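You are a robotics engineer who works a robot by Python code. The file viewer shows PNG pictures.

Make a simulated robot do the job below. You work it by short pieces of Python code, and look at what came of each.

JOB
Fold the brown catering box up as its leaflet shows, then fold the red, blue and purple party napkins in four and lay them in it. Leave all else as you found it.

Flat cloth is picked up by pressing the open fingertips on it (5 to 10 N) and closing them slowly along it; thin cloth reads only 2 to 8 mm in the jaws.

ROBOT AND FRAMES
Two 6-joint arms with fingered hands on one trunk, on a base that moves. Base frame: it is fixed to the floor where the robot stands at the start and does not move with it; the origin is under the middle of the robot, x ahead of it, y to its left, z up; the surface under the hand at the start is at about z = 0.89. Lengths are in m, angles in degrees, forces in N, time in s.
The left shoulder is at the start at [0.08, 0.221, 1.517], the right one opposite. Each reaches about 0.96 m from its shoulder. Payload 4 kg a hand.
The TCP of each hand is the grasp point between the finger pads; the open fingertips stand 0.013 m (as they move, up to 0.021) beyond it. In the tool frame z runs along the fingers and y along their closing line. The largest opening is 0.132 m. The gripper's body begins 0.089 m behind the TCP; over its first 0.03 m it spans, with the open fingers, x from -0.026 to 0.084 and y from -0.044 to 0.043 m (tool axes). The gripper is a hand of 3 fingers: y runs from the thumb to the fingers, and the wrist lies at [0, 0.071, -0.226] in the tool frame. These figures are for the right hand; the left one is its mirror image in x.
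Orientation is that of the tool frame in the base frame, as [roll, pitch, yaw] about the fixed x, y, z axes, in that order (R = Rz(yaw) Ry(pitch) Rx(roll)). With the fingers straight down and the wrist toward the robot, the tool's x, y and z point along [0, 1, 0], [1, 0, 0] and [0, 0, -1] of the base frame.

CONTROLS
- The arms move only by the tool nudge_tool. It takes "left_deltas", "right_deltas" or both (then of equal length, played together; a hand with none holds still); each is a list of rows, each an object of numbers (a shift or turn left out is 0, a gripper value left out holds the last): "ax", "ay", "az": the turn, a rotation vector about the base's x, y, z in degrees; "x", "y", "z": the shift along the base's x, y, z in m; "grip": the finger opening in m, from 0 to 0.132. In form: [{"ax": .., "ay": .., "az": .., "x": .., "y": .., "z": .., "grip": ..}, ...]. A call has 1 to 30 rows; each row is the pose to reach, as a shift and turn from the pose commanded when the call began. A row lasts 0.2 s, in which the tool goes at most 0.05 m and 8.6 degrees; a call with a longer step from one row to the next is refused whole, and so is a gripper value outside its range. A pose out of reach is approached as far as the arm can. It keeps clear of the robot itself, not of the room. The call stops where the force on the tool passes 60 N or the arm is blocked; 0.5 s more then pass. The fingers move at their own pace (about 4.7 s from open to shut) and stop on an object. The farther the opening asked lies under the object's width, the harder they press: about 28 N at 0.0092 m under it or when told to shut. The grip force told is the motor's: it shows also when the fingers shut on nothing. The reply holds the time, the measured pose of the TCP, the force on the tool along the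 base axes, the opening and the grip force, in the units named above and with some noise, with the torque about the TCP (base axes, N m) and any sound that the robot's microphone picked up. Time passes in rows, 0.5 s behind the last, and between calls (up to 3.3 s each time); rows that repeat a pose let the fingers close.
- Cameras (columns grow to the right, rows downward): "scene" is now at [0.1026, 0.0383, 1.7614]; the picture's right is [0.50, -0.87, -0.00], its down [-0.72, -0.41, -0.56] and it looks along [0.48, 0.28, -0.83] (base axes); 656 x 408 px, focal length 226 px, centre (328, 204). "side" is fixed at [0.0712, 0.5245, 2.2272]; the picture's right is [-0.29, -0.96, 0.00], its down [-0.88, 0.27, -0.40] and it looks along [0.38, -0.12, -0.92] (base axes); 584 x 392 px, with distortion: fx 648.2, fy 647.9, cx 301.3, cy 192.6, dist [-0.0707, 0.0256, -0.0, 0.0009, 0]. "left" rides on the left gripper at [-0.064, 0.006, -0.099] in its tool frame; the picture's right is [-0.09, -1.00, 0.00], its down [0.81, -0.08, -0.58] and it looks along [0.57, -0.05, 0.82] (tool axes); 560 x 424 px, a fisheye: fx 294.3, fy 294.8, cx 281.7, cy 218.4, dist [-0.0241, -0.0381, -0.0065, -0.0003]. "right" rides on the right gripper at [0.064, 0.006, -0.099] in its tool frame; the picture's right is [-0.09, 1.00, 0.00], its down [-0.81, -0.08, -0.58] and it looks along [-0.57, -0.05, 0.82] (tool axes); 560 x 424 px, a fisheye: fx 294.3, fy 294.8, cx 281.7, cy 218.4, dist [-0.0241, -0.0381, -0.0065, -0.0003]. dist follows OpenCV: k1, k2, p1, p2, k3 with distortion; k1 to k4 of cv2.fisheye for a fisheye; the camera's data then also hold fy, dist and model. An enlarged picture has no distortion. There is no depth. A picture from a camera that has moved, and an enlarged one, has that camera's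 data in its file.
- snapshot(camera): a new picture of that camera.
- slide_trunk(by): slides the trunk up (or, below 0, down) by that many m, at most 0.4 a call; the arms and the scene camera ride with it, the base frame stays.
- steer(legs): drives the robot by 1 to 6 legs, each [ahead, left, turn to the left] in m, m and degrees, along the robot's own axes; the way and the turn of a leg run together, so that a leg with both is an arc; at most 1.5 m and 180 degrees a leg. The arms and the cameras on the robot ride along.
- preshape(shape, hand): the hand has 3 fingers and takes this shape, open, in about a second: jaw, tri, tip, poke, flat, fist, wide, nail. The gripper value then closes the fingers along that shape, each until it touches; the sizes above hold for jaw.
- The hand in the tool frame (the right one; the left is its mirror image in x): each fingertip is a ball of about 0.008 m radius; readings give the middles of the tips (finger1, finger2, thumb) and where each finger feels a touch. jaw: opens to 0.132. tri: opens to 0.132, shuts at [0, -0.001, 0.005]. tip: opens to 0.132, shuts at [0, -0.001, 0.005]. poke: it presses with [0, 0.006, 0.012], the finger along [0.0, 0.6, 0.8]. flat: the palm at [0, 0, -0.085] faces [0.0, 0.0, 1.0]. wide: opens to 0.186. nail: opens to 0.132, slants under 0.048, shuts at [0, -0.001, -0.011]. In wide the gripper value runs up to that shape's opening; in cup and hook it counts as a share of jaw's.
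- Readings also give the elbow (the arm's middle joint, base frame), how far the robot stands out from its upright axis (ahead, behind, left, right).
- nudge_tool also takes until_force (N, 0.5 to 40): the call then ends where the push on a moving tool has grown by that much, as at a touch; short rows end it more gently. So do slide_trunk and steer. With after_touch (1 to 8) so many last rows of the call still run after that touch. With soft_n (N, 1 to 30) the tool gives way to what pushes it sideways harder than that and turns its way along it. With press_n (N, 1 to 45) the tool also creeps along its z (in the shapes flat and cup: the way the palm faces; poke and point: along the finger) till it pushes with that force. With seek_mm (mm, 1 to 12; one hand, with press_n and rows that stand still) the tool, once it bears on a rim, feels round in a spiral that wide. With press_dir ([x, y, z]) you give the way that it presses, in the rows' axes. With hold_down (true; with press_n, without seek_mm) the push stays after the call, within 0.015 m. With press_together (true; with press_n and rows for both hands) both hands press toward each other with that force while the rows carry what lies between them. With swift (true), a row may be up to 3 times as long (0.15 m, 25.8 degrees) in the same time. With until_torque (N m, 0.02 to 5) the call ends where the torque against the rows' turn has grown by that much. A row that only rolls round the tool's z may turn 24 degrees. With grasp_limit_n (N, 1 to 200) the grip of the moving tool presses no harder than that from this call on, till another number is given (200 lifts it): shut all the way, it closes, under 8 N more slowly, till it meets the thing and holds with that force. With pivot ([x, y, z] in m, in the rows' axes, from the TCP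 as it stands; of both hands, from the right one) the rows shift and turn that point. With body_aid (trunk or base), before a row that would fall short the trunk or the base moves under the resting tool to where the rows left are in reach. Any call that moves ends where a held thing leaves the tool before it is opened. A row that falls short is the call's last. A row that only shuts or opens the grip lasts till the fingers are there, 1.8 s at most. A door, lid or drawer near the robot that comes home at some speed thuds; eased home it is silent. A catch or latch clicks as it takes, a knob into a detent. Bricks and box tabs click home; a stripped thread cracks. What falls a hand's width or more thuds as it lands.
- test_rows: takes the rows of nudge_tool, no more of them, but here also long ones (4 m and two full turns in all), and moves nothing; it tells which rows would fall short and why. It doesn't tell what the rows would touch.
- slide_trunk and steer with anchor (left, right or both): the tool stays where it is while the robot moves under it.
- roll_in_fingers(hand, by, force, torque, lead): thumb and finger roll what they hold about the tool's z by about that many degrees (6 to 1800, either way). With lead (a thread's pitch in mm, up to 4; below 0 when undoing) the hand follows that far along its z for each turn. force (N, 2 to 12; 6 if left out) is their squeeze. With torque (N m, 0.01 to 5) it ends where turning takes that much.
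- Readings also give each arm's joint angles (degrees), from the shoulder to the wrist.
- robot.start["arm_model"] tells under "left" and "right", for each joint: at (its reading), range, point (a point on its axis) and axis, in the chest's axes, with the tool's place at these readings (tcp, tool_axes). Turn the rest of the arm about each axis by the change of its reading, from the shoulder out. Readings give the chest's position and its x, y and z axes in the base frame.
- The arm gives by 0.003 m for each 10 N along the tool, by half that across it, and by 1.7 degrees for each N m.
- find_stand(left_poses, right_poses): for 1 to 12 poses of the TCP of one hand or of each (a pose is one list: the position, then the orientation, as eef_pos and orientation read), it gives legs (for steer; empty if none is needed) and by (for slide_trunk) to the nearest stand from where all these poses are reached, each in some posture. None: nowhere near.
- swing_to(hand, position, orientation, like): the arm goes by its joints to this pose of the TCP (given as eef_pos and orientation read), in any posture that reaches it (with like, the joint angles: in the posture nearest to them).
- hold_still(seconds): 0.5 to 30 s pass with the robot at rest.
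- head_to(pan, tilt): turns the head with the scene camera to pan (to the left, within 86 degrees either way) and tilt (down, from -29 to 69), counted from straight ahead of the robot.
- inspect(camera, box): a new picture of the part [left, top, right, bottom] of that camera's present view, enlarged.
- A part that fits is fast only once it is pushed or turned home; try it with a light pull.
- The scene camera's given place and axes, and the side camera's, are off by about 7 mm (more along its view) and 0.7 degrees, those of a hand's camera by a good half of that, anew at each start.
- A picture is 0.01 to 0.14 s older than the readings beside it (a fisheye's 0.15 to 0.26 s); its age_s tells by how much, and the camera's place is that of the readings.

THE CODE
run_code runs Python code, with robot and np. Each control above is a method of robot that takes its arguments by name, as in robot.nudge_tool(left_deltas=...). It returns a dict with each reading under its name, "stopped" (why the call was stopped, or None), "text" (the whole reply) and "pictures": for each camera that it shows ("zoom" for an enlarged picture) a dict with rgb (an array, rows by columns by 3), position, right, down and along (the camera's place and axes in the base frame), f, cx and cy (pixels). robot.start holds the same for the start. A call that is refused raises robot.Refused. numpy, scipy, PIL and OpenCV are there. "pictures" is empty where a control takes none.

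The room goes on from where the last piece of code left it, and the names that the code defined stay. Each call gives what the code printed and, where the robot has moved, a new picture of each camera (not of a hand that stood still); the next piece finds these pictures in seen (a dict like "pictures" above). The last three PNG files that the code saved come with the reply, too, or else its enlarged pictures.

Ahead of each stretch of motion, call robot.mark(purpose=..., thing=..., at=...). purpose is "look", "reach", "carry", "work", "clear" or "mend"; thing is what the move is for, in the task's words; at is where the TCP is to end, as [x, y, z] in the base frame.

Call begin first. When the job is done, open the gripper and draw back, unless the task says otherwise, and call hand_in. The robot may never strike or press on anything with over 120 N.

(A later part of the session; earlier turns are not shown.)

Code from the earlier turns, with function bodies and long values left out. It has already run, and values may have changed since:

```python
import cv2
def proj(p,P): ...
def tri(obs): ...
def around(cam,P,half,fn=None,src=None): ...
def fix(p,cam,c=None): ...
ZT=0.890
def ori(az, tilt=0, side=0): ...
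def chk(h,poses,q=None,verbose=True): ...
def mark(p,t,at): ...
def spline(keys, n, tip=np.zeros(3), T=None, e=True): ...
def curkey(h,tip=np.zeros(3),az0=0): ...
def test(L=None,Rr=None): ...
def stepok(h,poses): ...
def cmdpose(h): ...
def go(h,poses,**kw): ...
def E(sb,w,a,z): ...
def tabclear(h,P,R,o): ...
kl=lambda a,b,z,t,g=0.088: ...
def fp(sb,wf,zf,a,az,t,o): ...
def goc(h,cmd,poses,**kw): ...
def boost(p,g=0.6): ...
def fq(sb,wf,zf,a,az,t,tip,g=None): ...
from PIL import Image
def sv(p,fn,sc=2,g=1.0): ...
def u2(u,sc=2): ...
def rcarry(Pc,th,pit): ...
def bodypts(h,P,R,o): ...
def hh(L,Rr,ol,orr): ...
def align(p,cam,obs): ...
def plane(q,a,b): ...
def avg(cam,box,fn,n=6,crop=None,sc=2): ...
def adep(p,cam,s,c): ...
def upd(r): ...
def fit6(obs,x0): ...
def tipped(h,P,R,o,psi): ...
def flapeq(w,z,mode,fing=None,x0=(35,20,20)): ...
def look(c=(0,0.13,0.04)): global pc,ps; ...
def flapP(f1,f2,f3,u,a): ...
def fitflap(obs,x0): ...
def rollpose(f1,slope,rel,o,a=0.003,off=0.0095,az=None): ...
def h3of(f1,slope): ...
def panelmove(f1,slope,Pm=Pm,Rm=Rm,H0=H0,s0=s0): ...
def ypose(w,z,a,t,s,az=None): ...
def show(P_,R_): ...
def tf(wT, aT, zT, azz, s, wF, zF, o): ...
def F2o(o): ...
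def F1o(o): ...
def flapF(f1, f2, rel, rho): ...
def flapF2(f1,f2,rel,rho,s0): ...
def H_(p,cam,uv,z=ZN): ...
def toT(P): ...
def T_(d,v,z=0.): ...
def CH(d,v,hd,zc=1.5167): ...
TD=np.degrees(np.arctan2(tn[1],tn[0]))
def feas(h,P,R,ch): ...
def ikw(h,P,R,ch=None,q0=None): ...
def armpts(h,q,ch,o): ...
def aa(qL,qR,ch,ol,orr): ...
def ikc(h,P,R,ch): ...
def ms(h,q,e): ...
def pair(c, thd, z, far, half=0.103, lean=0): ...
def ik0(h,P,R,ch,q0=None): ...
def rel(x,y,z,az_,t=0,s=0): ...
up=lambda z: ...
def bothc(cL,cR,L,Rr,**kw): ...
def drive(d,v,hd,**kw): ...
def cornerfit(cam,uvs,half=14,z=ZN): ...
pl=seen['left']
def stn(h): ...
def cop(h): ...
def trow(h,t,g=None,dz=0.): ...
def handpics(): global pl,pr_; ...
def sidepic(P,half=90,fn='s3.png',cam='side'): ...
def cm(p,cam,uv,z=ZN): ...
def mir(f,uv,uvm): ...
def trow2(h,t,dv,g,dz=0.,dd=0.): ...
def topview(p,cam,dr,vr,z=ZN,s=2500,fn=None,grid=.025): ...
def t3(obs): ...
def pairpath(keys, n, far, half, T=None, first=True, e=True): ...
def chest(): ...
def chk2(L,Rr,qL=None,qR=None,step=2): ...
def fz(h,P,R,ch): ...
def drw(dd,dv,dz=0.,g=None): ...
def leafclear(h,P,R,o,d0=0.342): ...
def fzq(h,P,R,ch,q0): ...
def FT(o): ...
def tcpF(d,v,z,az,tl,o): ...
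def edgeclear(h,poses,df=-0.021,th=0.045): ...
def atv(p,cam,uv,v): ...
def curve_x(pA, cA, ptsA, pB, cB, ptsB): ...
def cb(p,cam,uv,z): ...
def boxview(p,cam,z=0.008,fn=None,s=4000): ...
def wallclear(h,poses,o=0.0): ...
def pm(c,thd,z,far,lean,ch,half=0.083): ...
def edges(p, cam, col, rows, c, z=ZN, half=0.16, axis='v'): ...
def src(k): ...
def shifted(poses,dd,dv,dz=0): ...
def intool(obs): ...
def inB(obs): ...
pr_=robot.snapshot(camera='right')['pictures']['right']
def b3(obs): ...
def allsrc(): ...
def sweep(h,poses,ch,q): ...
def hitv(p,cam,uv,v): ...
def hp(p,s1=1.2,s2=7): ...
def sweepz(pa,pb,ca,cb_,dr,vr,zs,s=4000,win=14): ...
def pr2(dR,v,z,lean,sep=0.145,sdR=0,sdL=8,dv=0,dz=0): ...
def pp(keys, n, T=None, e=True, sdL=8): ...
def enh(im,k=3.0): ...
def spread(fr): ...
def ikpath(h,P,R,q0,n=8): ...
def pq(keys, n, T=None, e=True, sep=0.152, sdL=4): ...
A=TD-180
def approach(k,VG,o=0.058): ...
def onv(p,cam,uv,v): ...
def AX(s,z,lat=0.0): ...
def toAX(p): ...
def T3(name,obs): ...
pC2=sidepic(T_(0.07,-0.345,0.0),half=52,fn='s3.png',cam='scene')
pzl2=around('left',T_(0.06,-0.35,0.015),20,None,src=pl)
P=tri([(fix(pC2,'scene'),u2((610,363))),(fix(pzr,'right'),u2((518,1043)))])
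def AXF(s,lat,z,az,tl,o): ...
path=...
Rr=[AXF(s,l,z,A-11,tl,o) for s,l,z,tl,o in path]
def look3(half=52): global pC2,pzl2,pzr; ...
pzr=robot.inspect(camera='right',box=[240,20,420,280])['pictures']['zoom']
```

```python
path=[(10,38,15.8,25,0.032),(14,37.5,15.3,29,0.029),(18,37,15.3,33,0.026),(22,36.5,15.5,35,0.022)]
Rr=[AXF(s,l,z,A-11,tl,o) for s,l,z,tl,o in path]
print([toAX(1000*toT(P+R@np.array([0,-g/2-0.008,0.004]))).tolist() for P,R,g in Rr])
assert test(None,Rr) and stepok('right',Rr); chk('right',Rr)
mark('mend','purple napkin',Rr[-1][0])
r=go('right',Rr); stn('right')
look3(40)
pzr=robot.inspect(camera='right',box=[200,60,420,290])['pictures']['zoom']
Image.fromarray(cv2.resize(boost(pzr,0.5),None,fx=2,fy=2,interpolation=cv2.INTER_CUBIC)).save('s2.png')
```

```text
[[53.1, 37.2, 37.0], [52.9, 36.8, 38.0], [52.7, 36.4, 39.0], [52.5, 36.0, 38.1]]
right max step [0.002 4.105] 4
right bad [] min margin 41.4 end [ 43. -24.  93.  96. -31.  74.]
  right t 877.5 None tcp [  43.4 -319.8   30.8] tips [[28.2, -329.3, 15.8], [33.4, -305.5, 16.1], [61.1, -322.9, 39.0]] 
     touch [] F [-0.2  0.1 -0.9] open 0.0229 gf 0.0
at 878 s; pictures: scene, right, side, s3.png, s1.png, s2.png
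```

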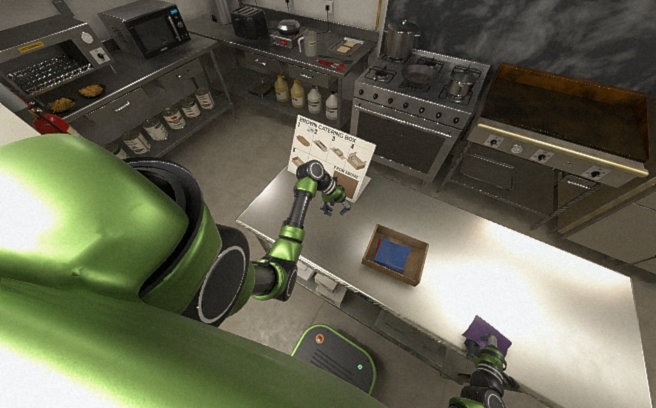

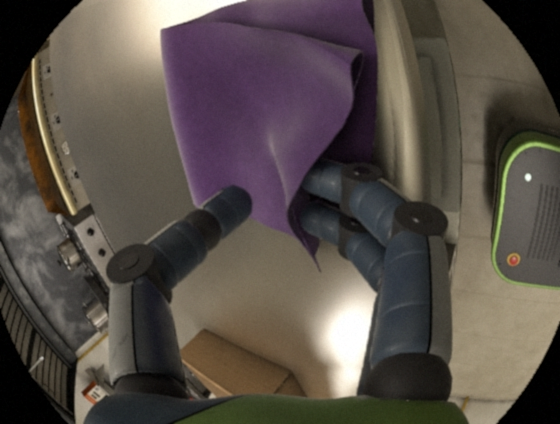

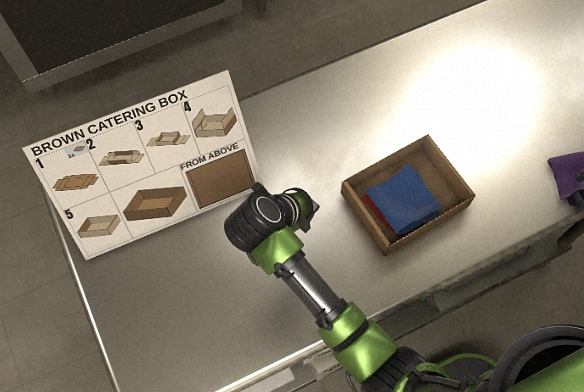

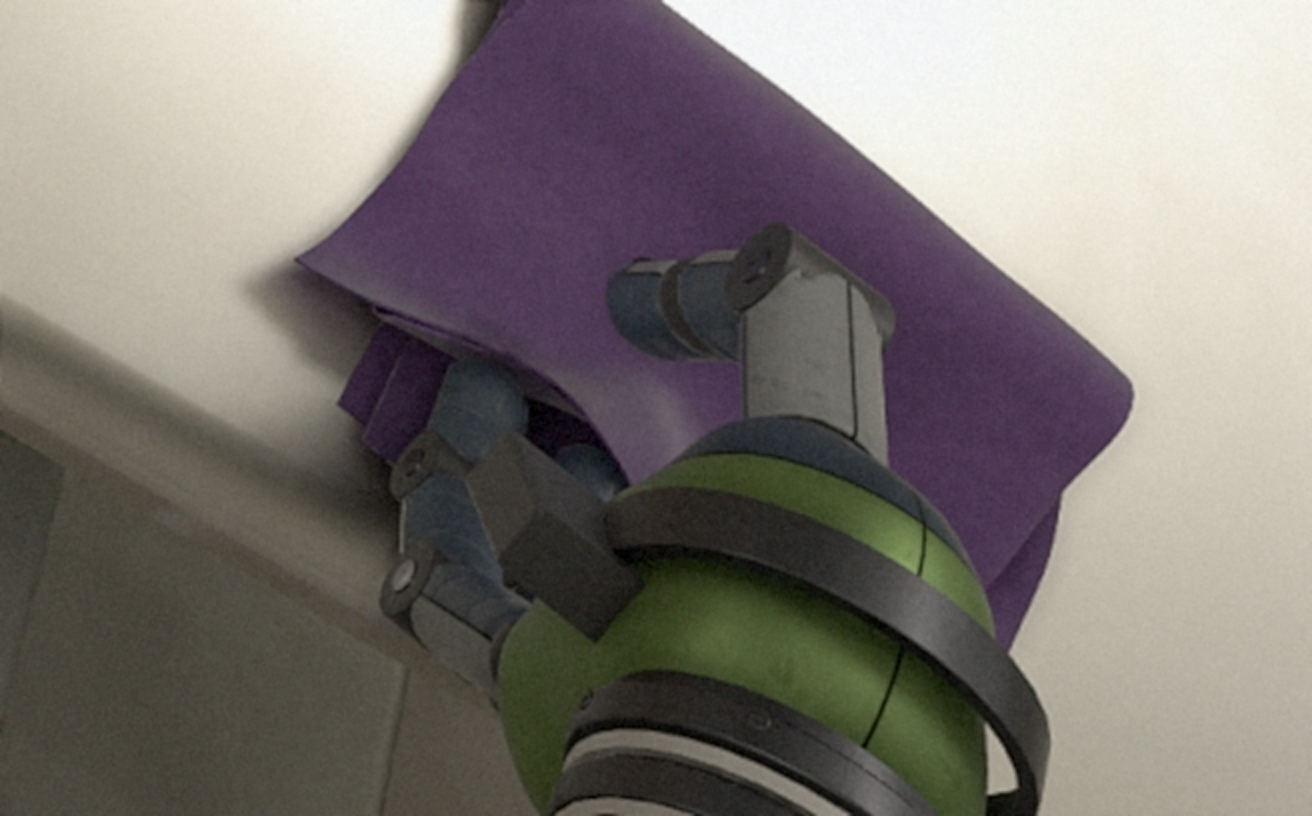

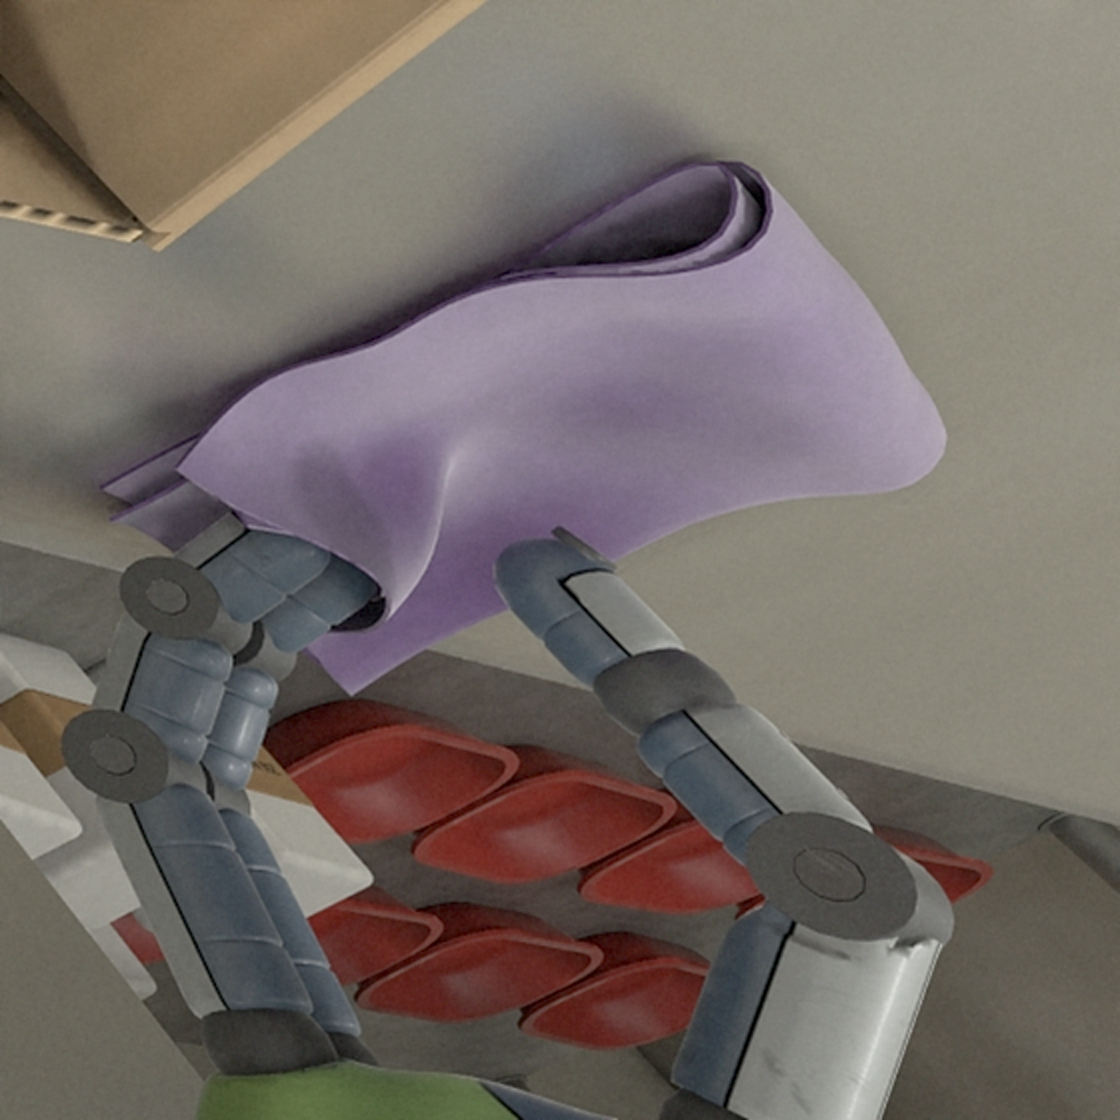

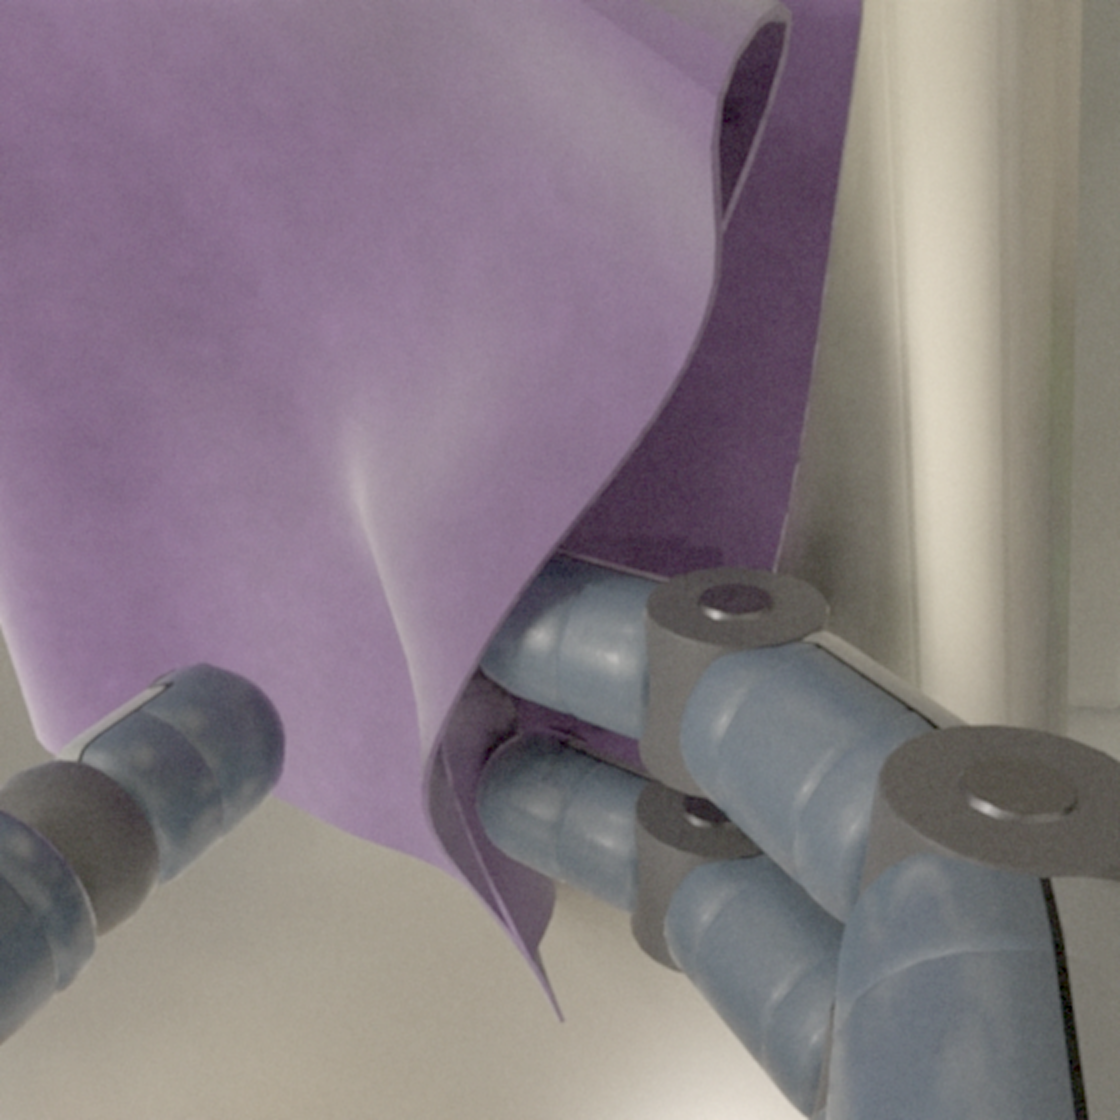

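```python
path=[(23,36,15.8,32,0.017),(23.5,36,16,30,0.011),(23.5,36,16.3,30,0.006)]
Rr=[AXF(s,l,z,A-11,tl,o) for s,l,z,tl,o in path]; Rr.append((Rr[-1][0],Rr[-1][1],0.0))
assert test(None,Rr) and stepok('right',Rr)
r=go('right',Rr,grasp_limit_n=7); stn('right')
look3(46)
pzr=robot.inspect(camera='right',box=[150,10,420,300])['pictures']['zoom']
Image.fromarray(cv2.resize(boost(pzr,0.5),None,fx=2,fy=2,interpolation=cv2.INTER_CUBIC)).save('s2.png')
```

```text
right max step [0.002 3.12 ] 4
  right t 879.6 None tcp [  39.4 -319.1   25.9] tips [[31.5, -329.7, 18.6], [38.6, -306.1, 19.7], [48.2, -321.0, 27.7]] 
     touch [] F [ 0.2 -0.2 -0.8] open 0.0046 gf 6.6
at 880 s; pictures: scene, right, side, s3.png, s1.png, s2.png
```

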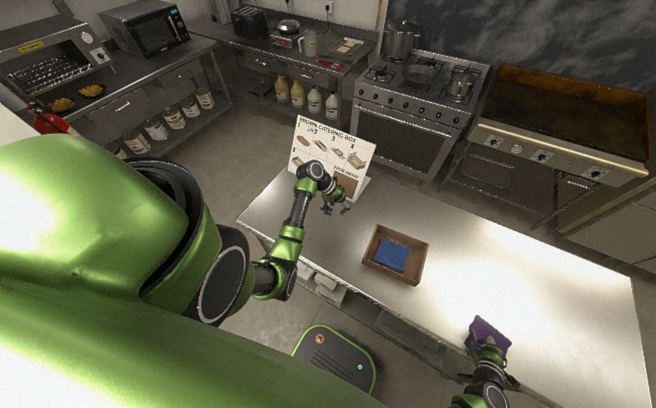

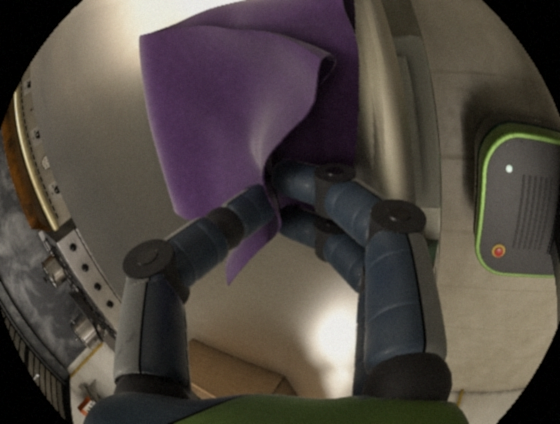

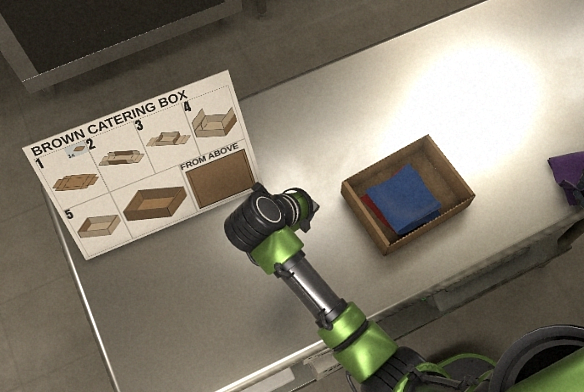

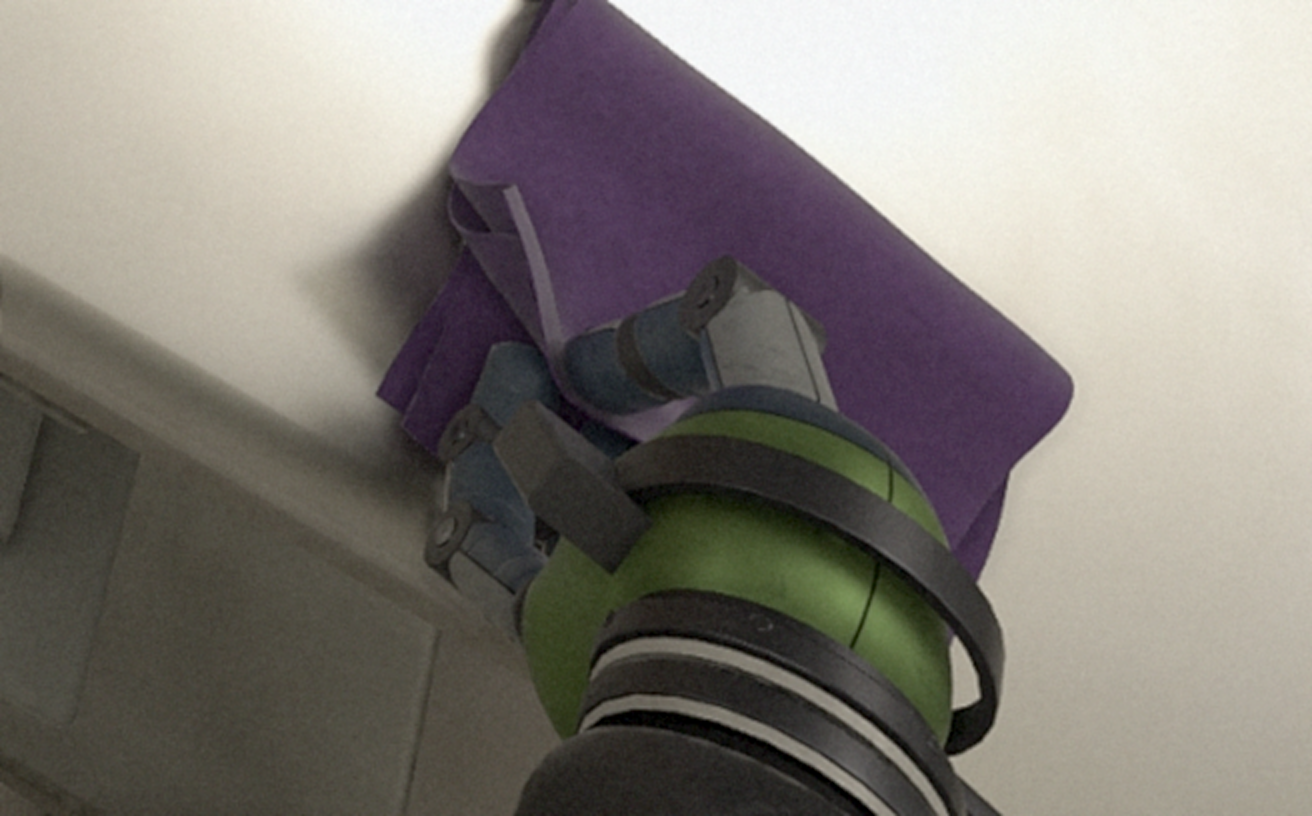

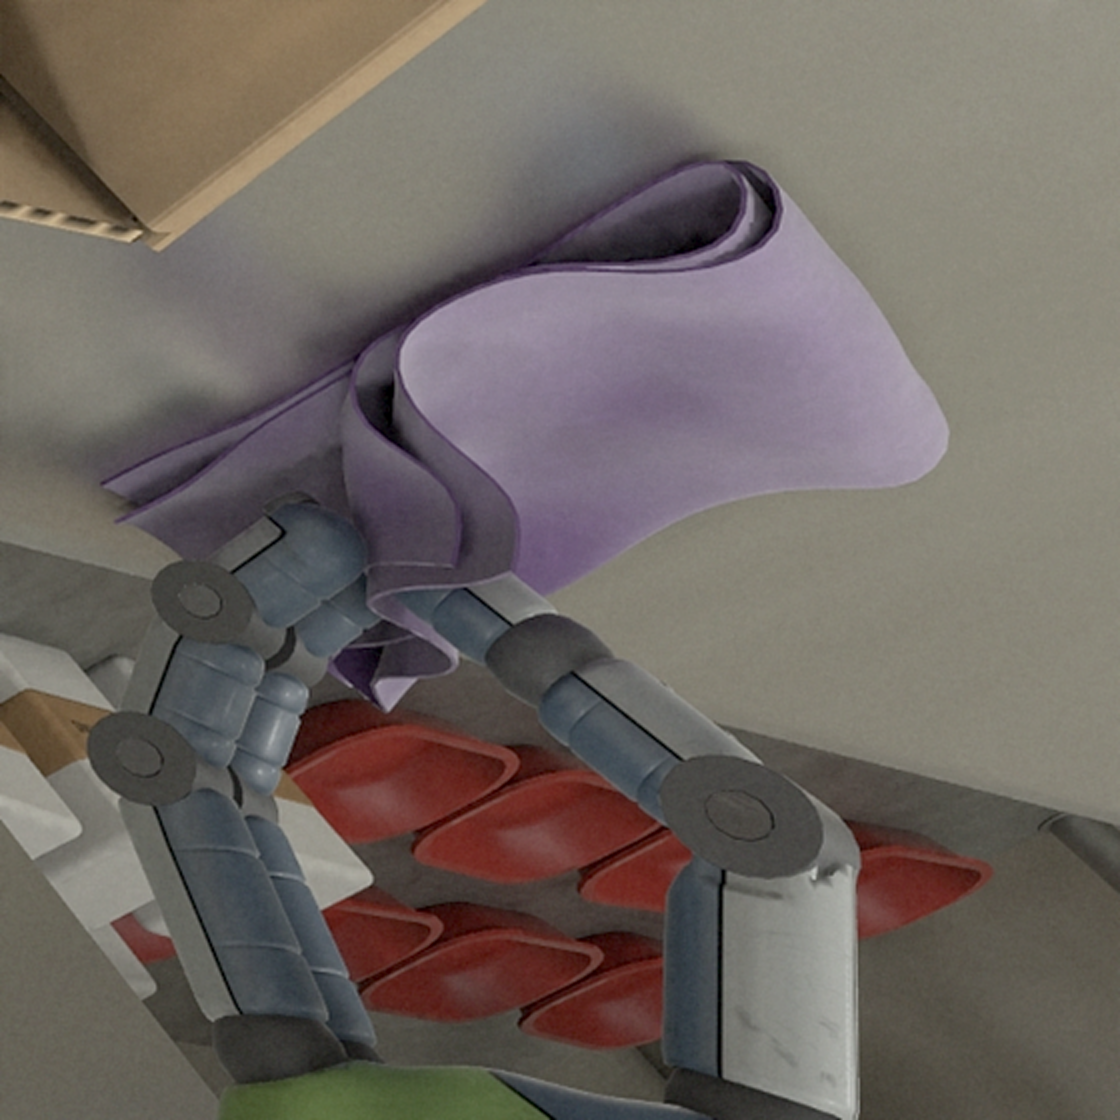

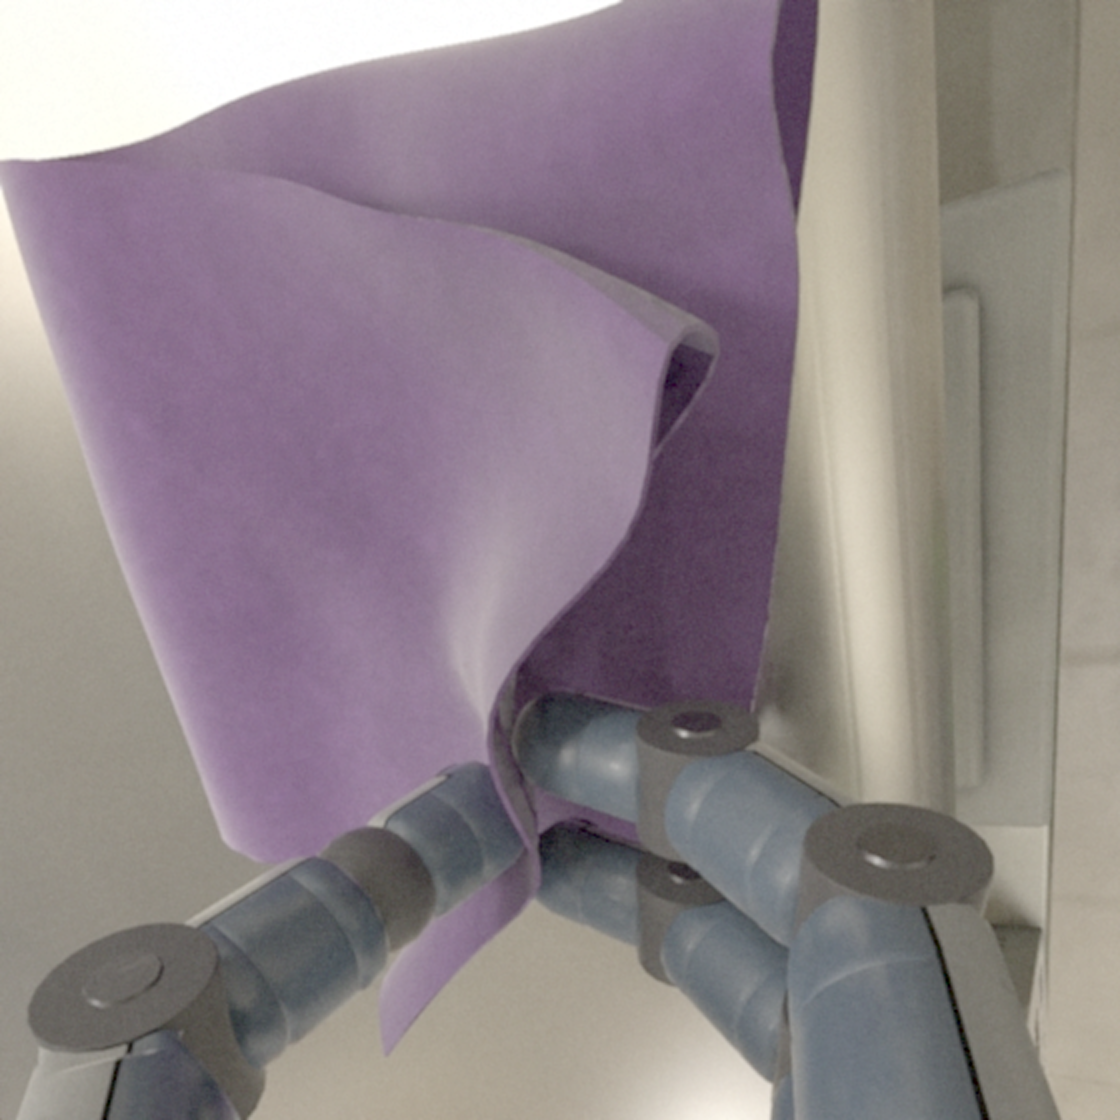

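```python
k=curkey('right',az0=TD-180); print(toAX(1000*toT(k[0])),k[1:4])
K=[k,(AX(0.026,0.031,0.022),A-12,33,0,None),(AX(0.019,0.029,0.010),A-13,36,0,None)]
Rr=spline(K,7,T=[0,1,2],e=True)
assert test(None,Rr) and stepok('right',Rr)
mark('mend','purple napkin',Rr[-1][0])
r=go('right',Rr); stn('right')
look3(50)
pzr=robot.inspect(camera='right',box=[120,10,420,320])['pictures']['zoom']
Image.fromarray(cv2.resize(boost(pzr,0.5),None,fx=2,fy=2,interpolation=cv2.INTER_CUBIC)).save('s2.png')
```

```text
[30.7 35.8 25.9] (np.float64(-182.42679623826402), np.float64(29.999546552230857), np.float64(0.34640910629964244))
right max step [0.005 1.165] 7
  right t 881.5 None tcp [  23.  -342.    28.9] tips [[16.8, -353.1, 21.4], [23.2, -329.1, 22.5], [31.5, -344.1, 31.6]] 
     touch [] F [ 0.1  0.4 -0.8] open 0.0046 gf 6.7
at 882 s; pictures: scene, right, side, s3.png, s1.png, s2.png
```

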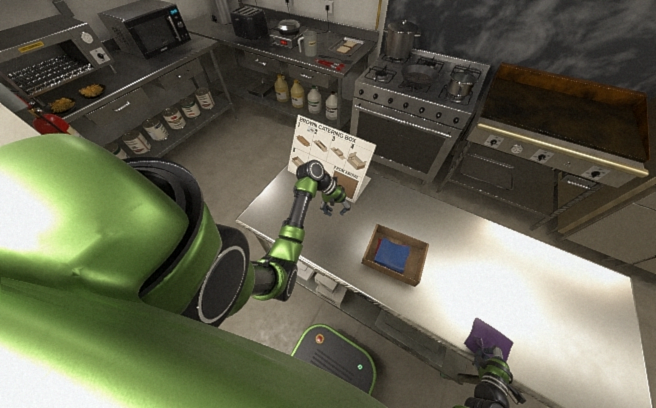

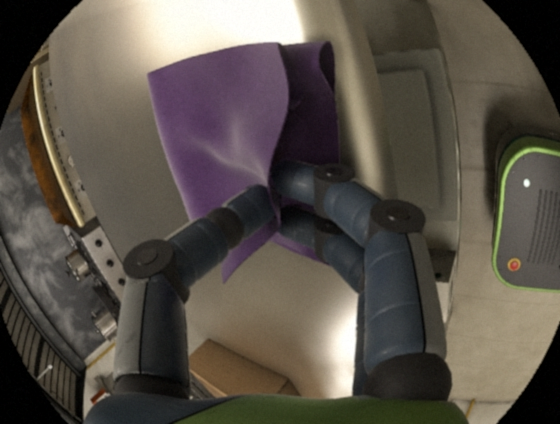

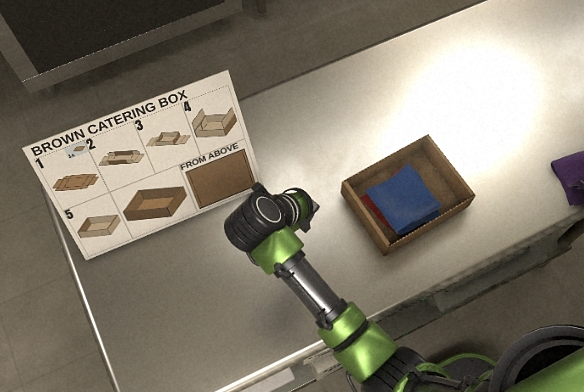

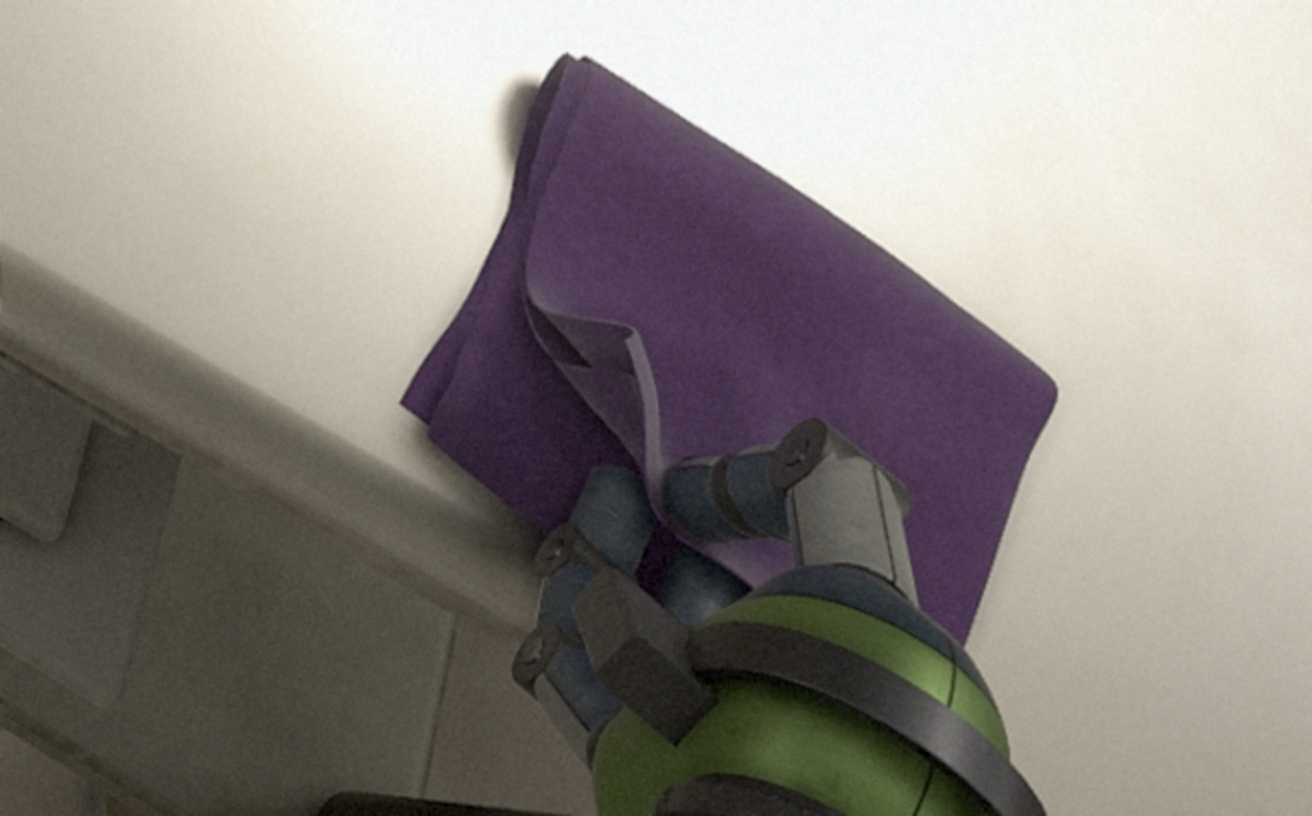

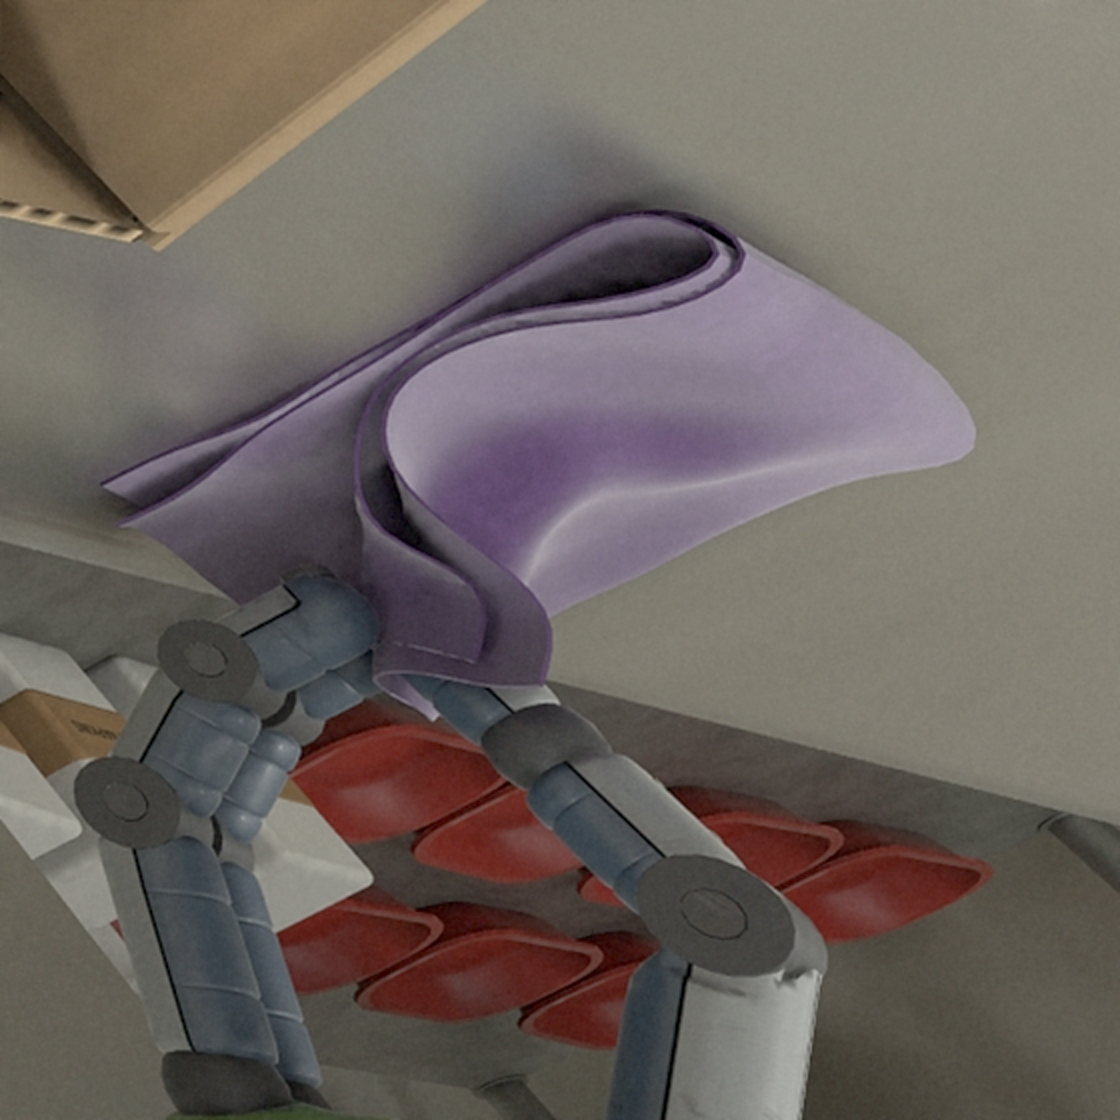

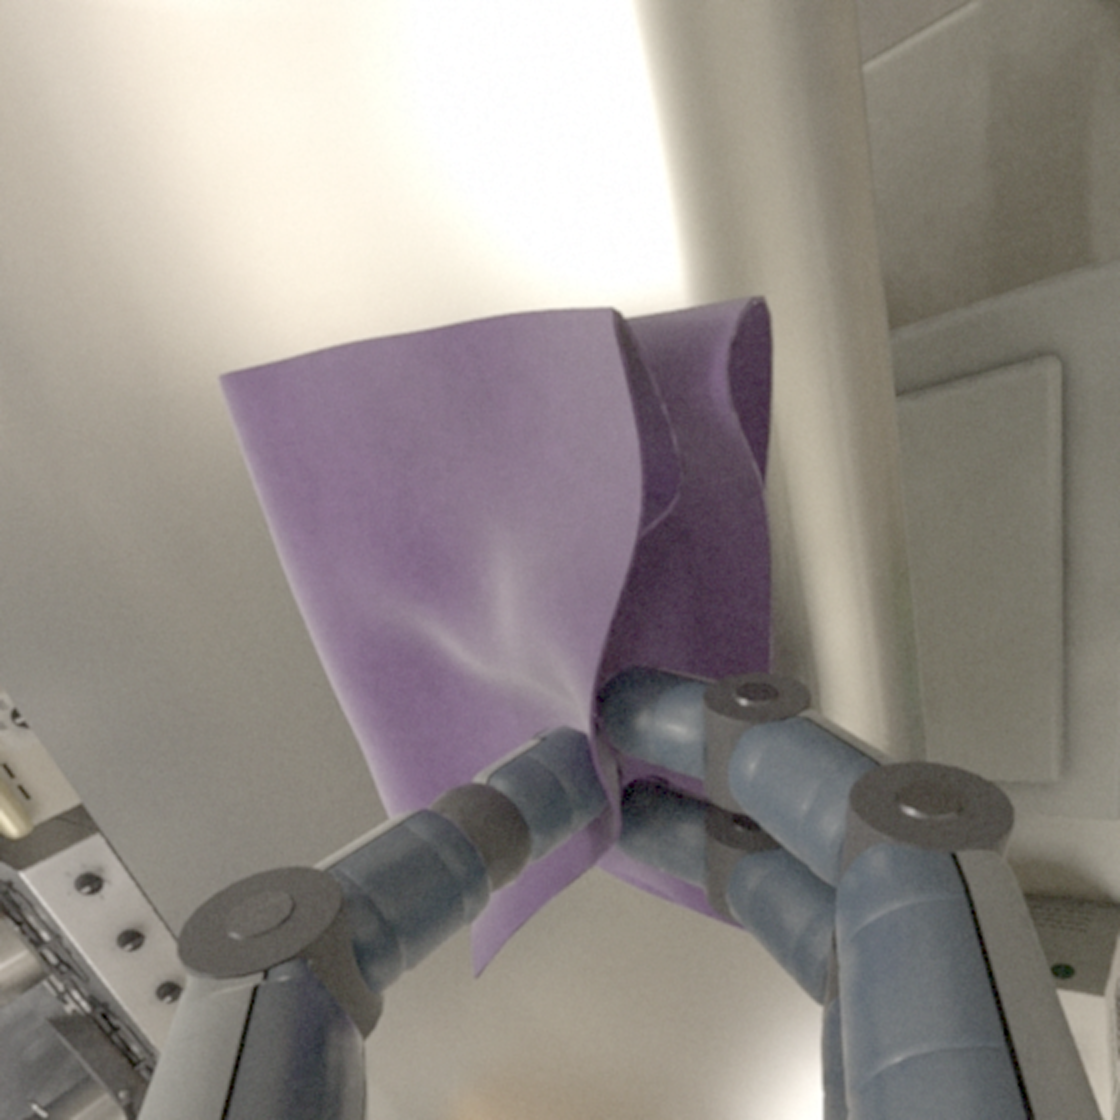

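```python
T3('outer corner',[(pC2,'scene',(634,330)),(pzl2,'left',(546,685)),(pzr,'right',(476,978))])
T3('lower hem bottom',[(pC2,'scene',(400,402)),(pzl2,'left',(101,485))])
T3('lower hem 2nd',[(pC2,'scene',(428,436)),(pzl2,'left',(119,526))])
T3('hem fold',[(pC2,'scene',(587,57)),(pzl2,'left',(745,255))])
T3('right fold',[(pC2,'scene',(1058,392)),(pzl2,'left',(976,435)),(pzr,'right',(220,378))])
T3('bend',[(pC2,'scene',(526,275)),(pzl2,'left',(388,420))])
print('top right',[toAX(cm(pzr,'right',(620,310),ZT+z)) for z in (0.015,0.025,0.035)])
print('lower right',[toAX(cm(pzr,'right',(762,298),ZT+z)) for z in (0.006,0.012)])
```

```text
outer corner [  49.  -310.2   54.3] AX [38.6 46.2 54.3] [[-6.2, 5.0], [-3.5, -4.2], [-13.4, 0.1]]
lower hem bottom [  20.6 -285.5    1. ] AX [ 6.3 65.6  1. ] [[1.4, -1.1], [-1.7, 0.3]]
lower hem 2nd [  15.3 -291.8    6. ] AX [ 2.2 58.5  6. ] [[2.6, -1.9], [-4.0, 0.3]]
hem fold [ 127.7 -306.3   16.2] AX [115.4  63.7  16.2] [[1.5, -1.6], [-3.0, 0.4]]
right fold [ 107.8 -427.8   15.9] AX [116.9 -59.4  15.9] [[-0.8, -6.2], [-12.2, -0.0], [-5.7, -4.7]]
bend [  64.9 -304.2   10.5] AX [53.2 54.9 10.5] [[-0.6, 0.3], [2.7, 0.3]]
top right [array([ 11.1, -58.1]), array([  3.8, -57.8]), array([ -3.5, -57.6])]
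lower right [array([ -5.2, -56.9]), array([ -8.3, -56.8])]
at 882 s; pictures: none, as the robot has not moved
```

```python
path=[(13,11,20.5,35,0.010),(12.5,11.5,19.5,33,0.016),(11.5,12.5,18.5,30,0.022),(9,13.5,18,26,0.028),(4,14,18,22,0.034),(-3,14,18.5,18,0.040),(-9,13,19.5,14,0.046)]
Rr=[AXF(s,l,z,A-12,tl,o) for s,l,z,tl,o in path]
print([toAX(1000*toT(P+R@np.array([0,-g/2-0.008,0.004]))).tolist() for P,R,g in Rr])
assert test(None,Rr) and stepok('right',Rr)
mark('clear','purple napkin',Rr[-1][0])
r=go('right',Rr); stn('right')
look3(50)
topview(pr_,'right',(-0.05,0.17),(-0.46,-0.24),z=ZT+0.008,fn='s2.png',s=4000);
```

```text
[[33.7, 10.3, 36.2], [38.8, 10.6, 37.8], [43.9, 11.4, 38.4], [48.1, 12.1, 38.2], [50.0, 12.4, 37.7], [49.9, 12.2, 36.8], [50.9, 10.9, 35.5]]
right max step [0.004 4.   ] 7
  right t 883.5 None tcp [  25.1 -340.9   32. ] tips [[-5.9, -346.4, 18.6], [-0.7, -323.0, 20.0], [56.0, -348.3, 35.8]] 
     touch [] F [ 0.2 -0.2 -0.8] open 0.0447 gf 0.1
at 884 s; pictures: scene, right, side, s3.png, s1.png, s2.png
```

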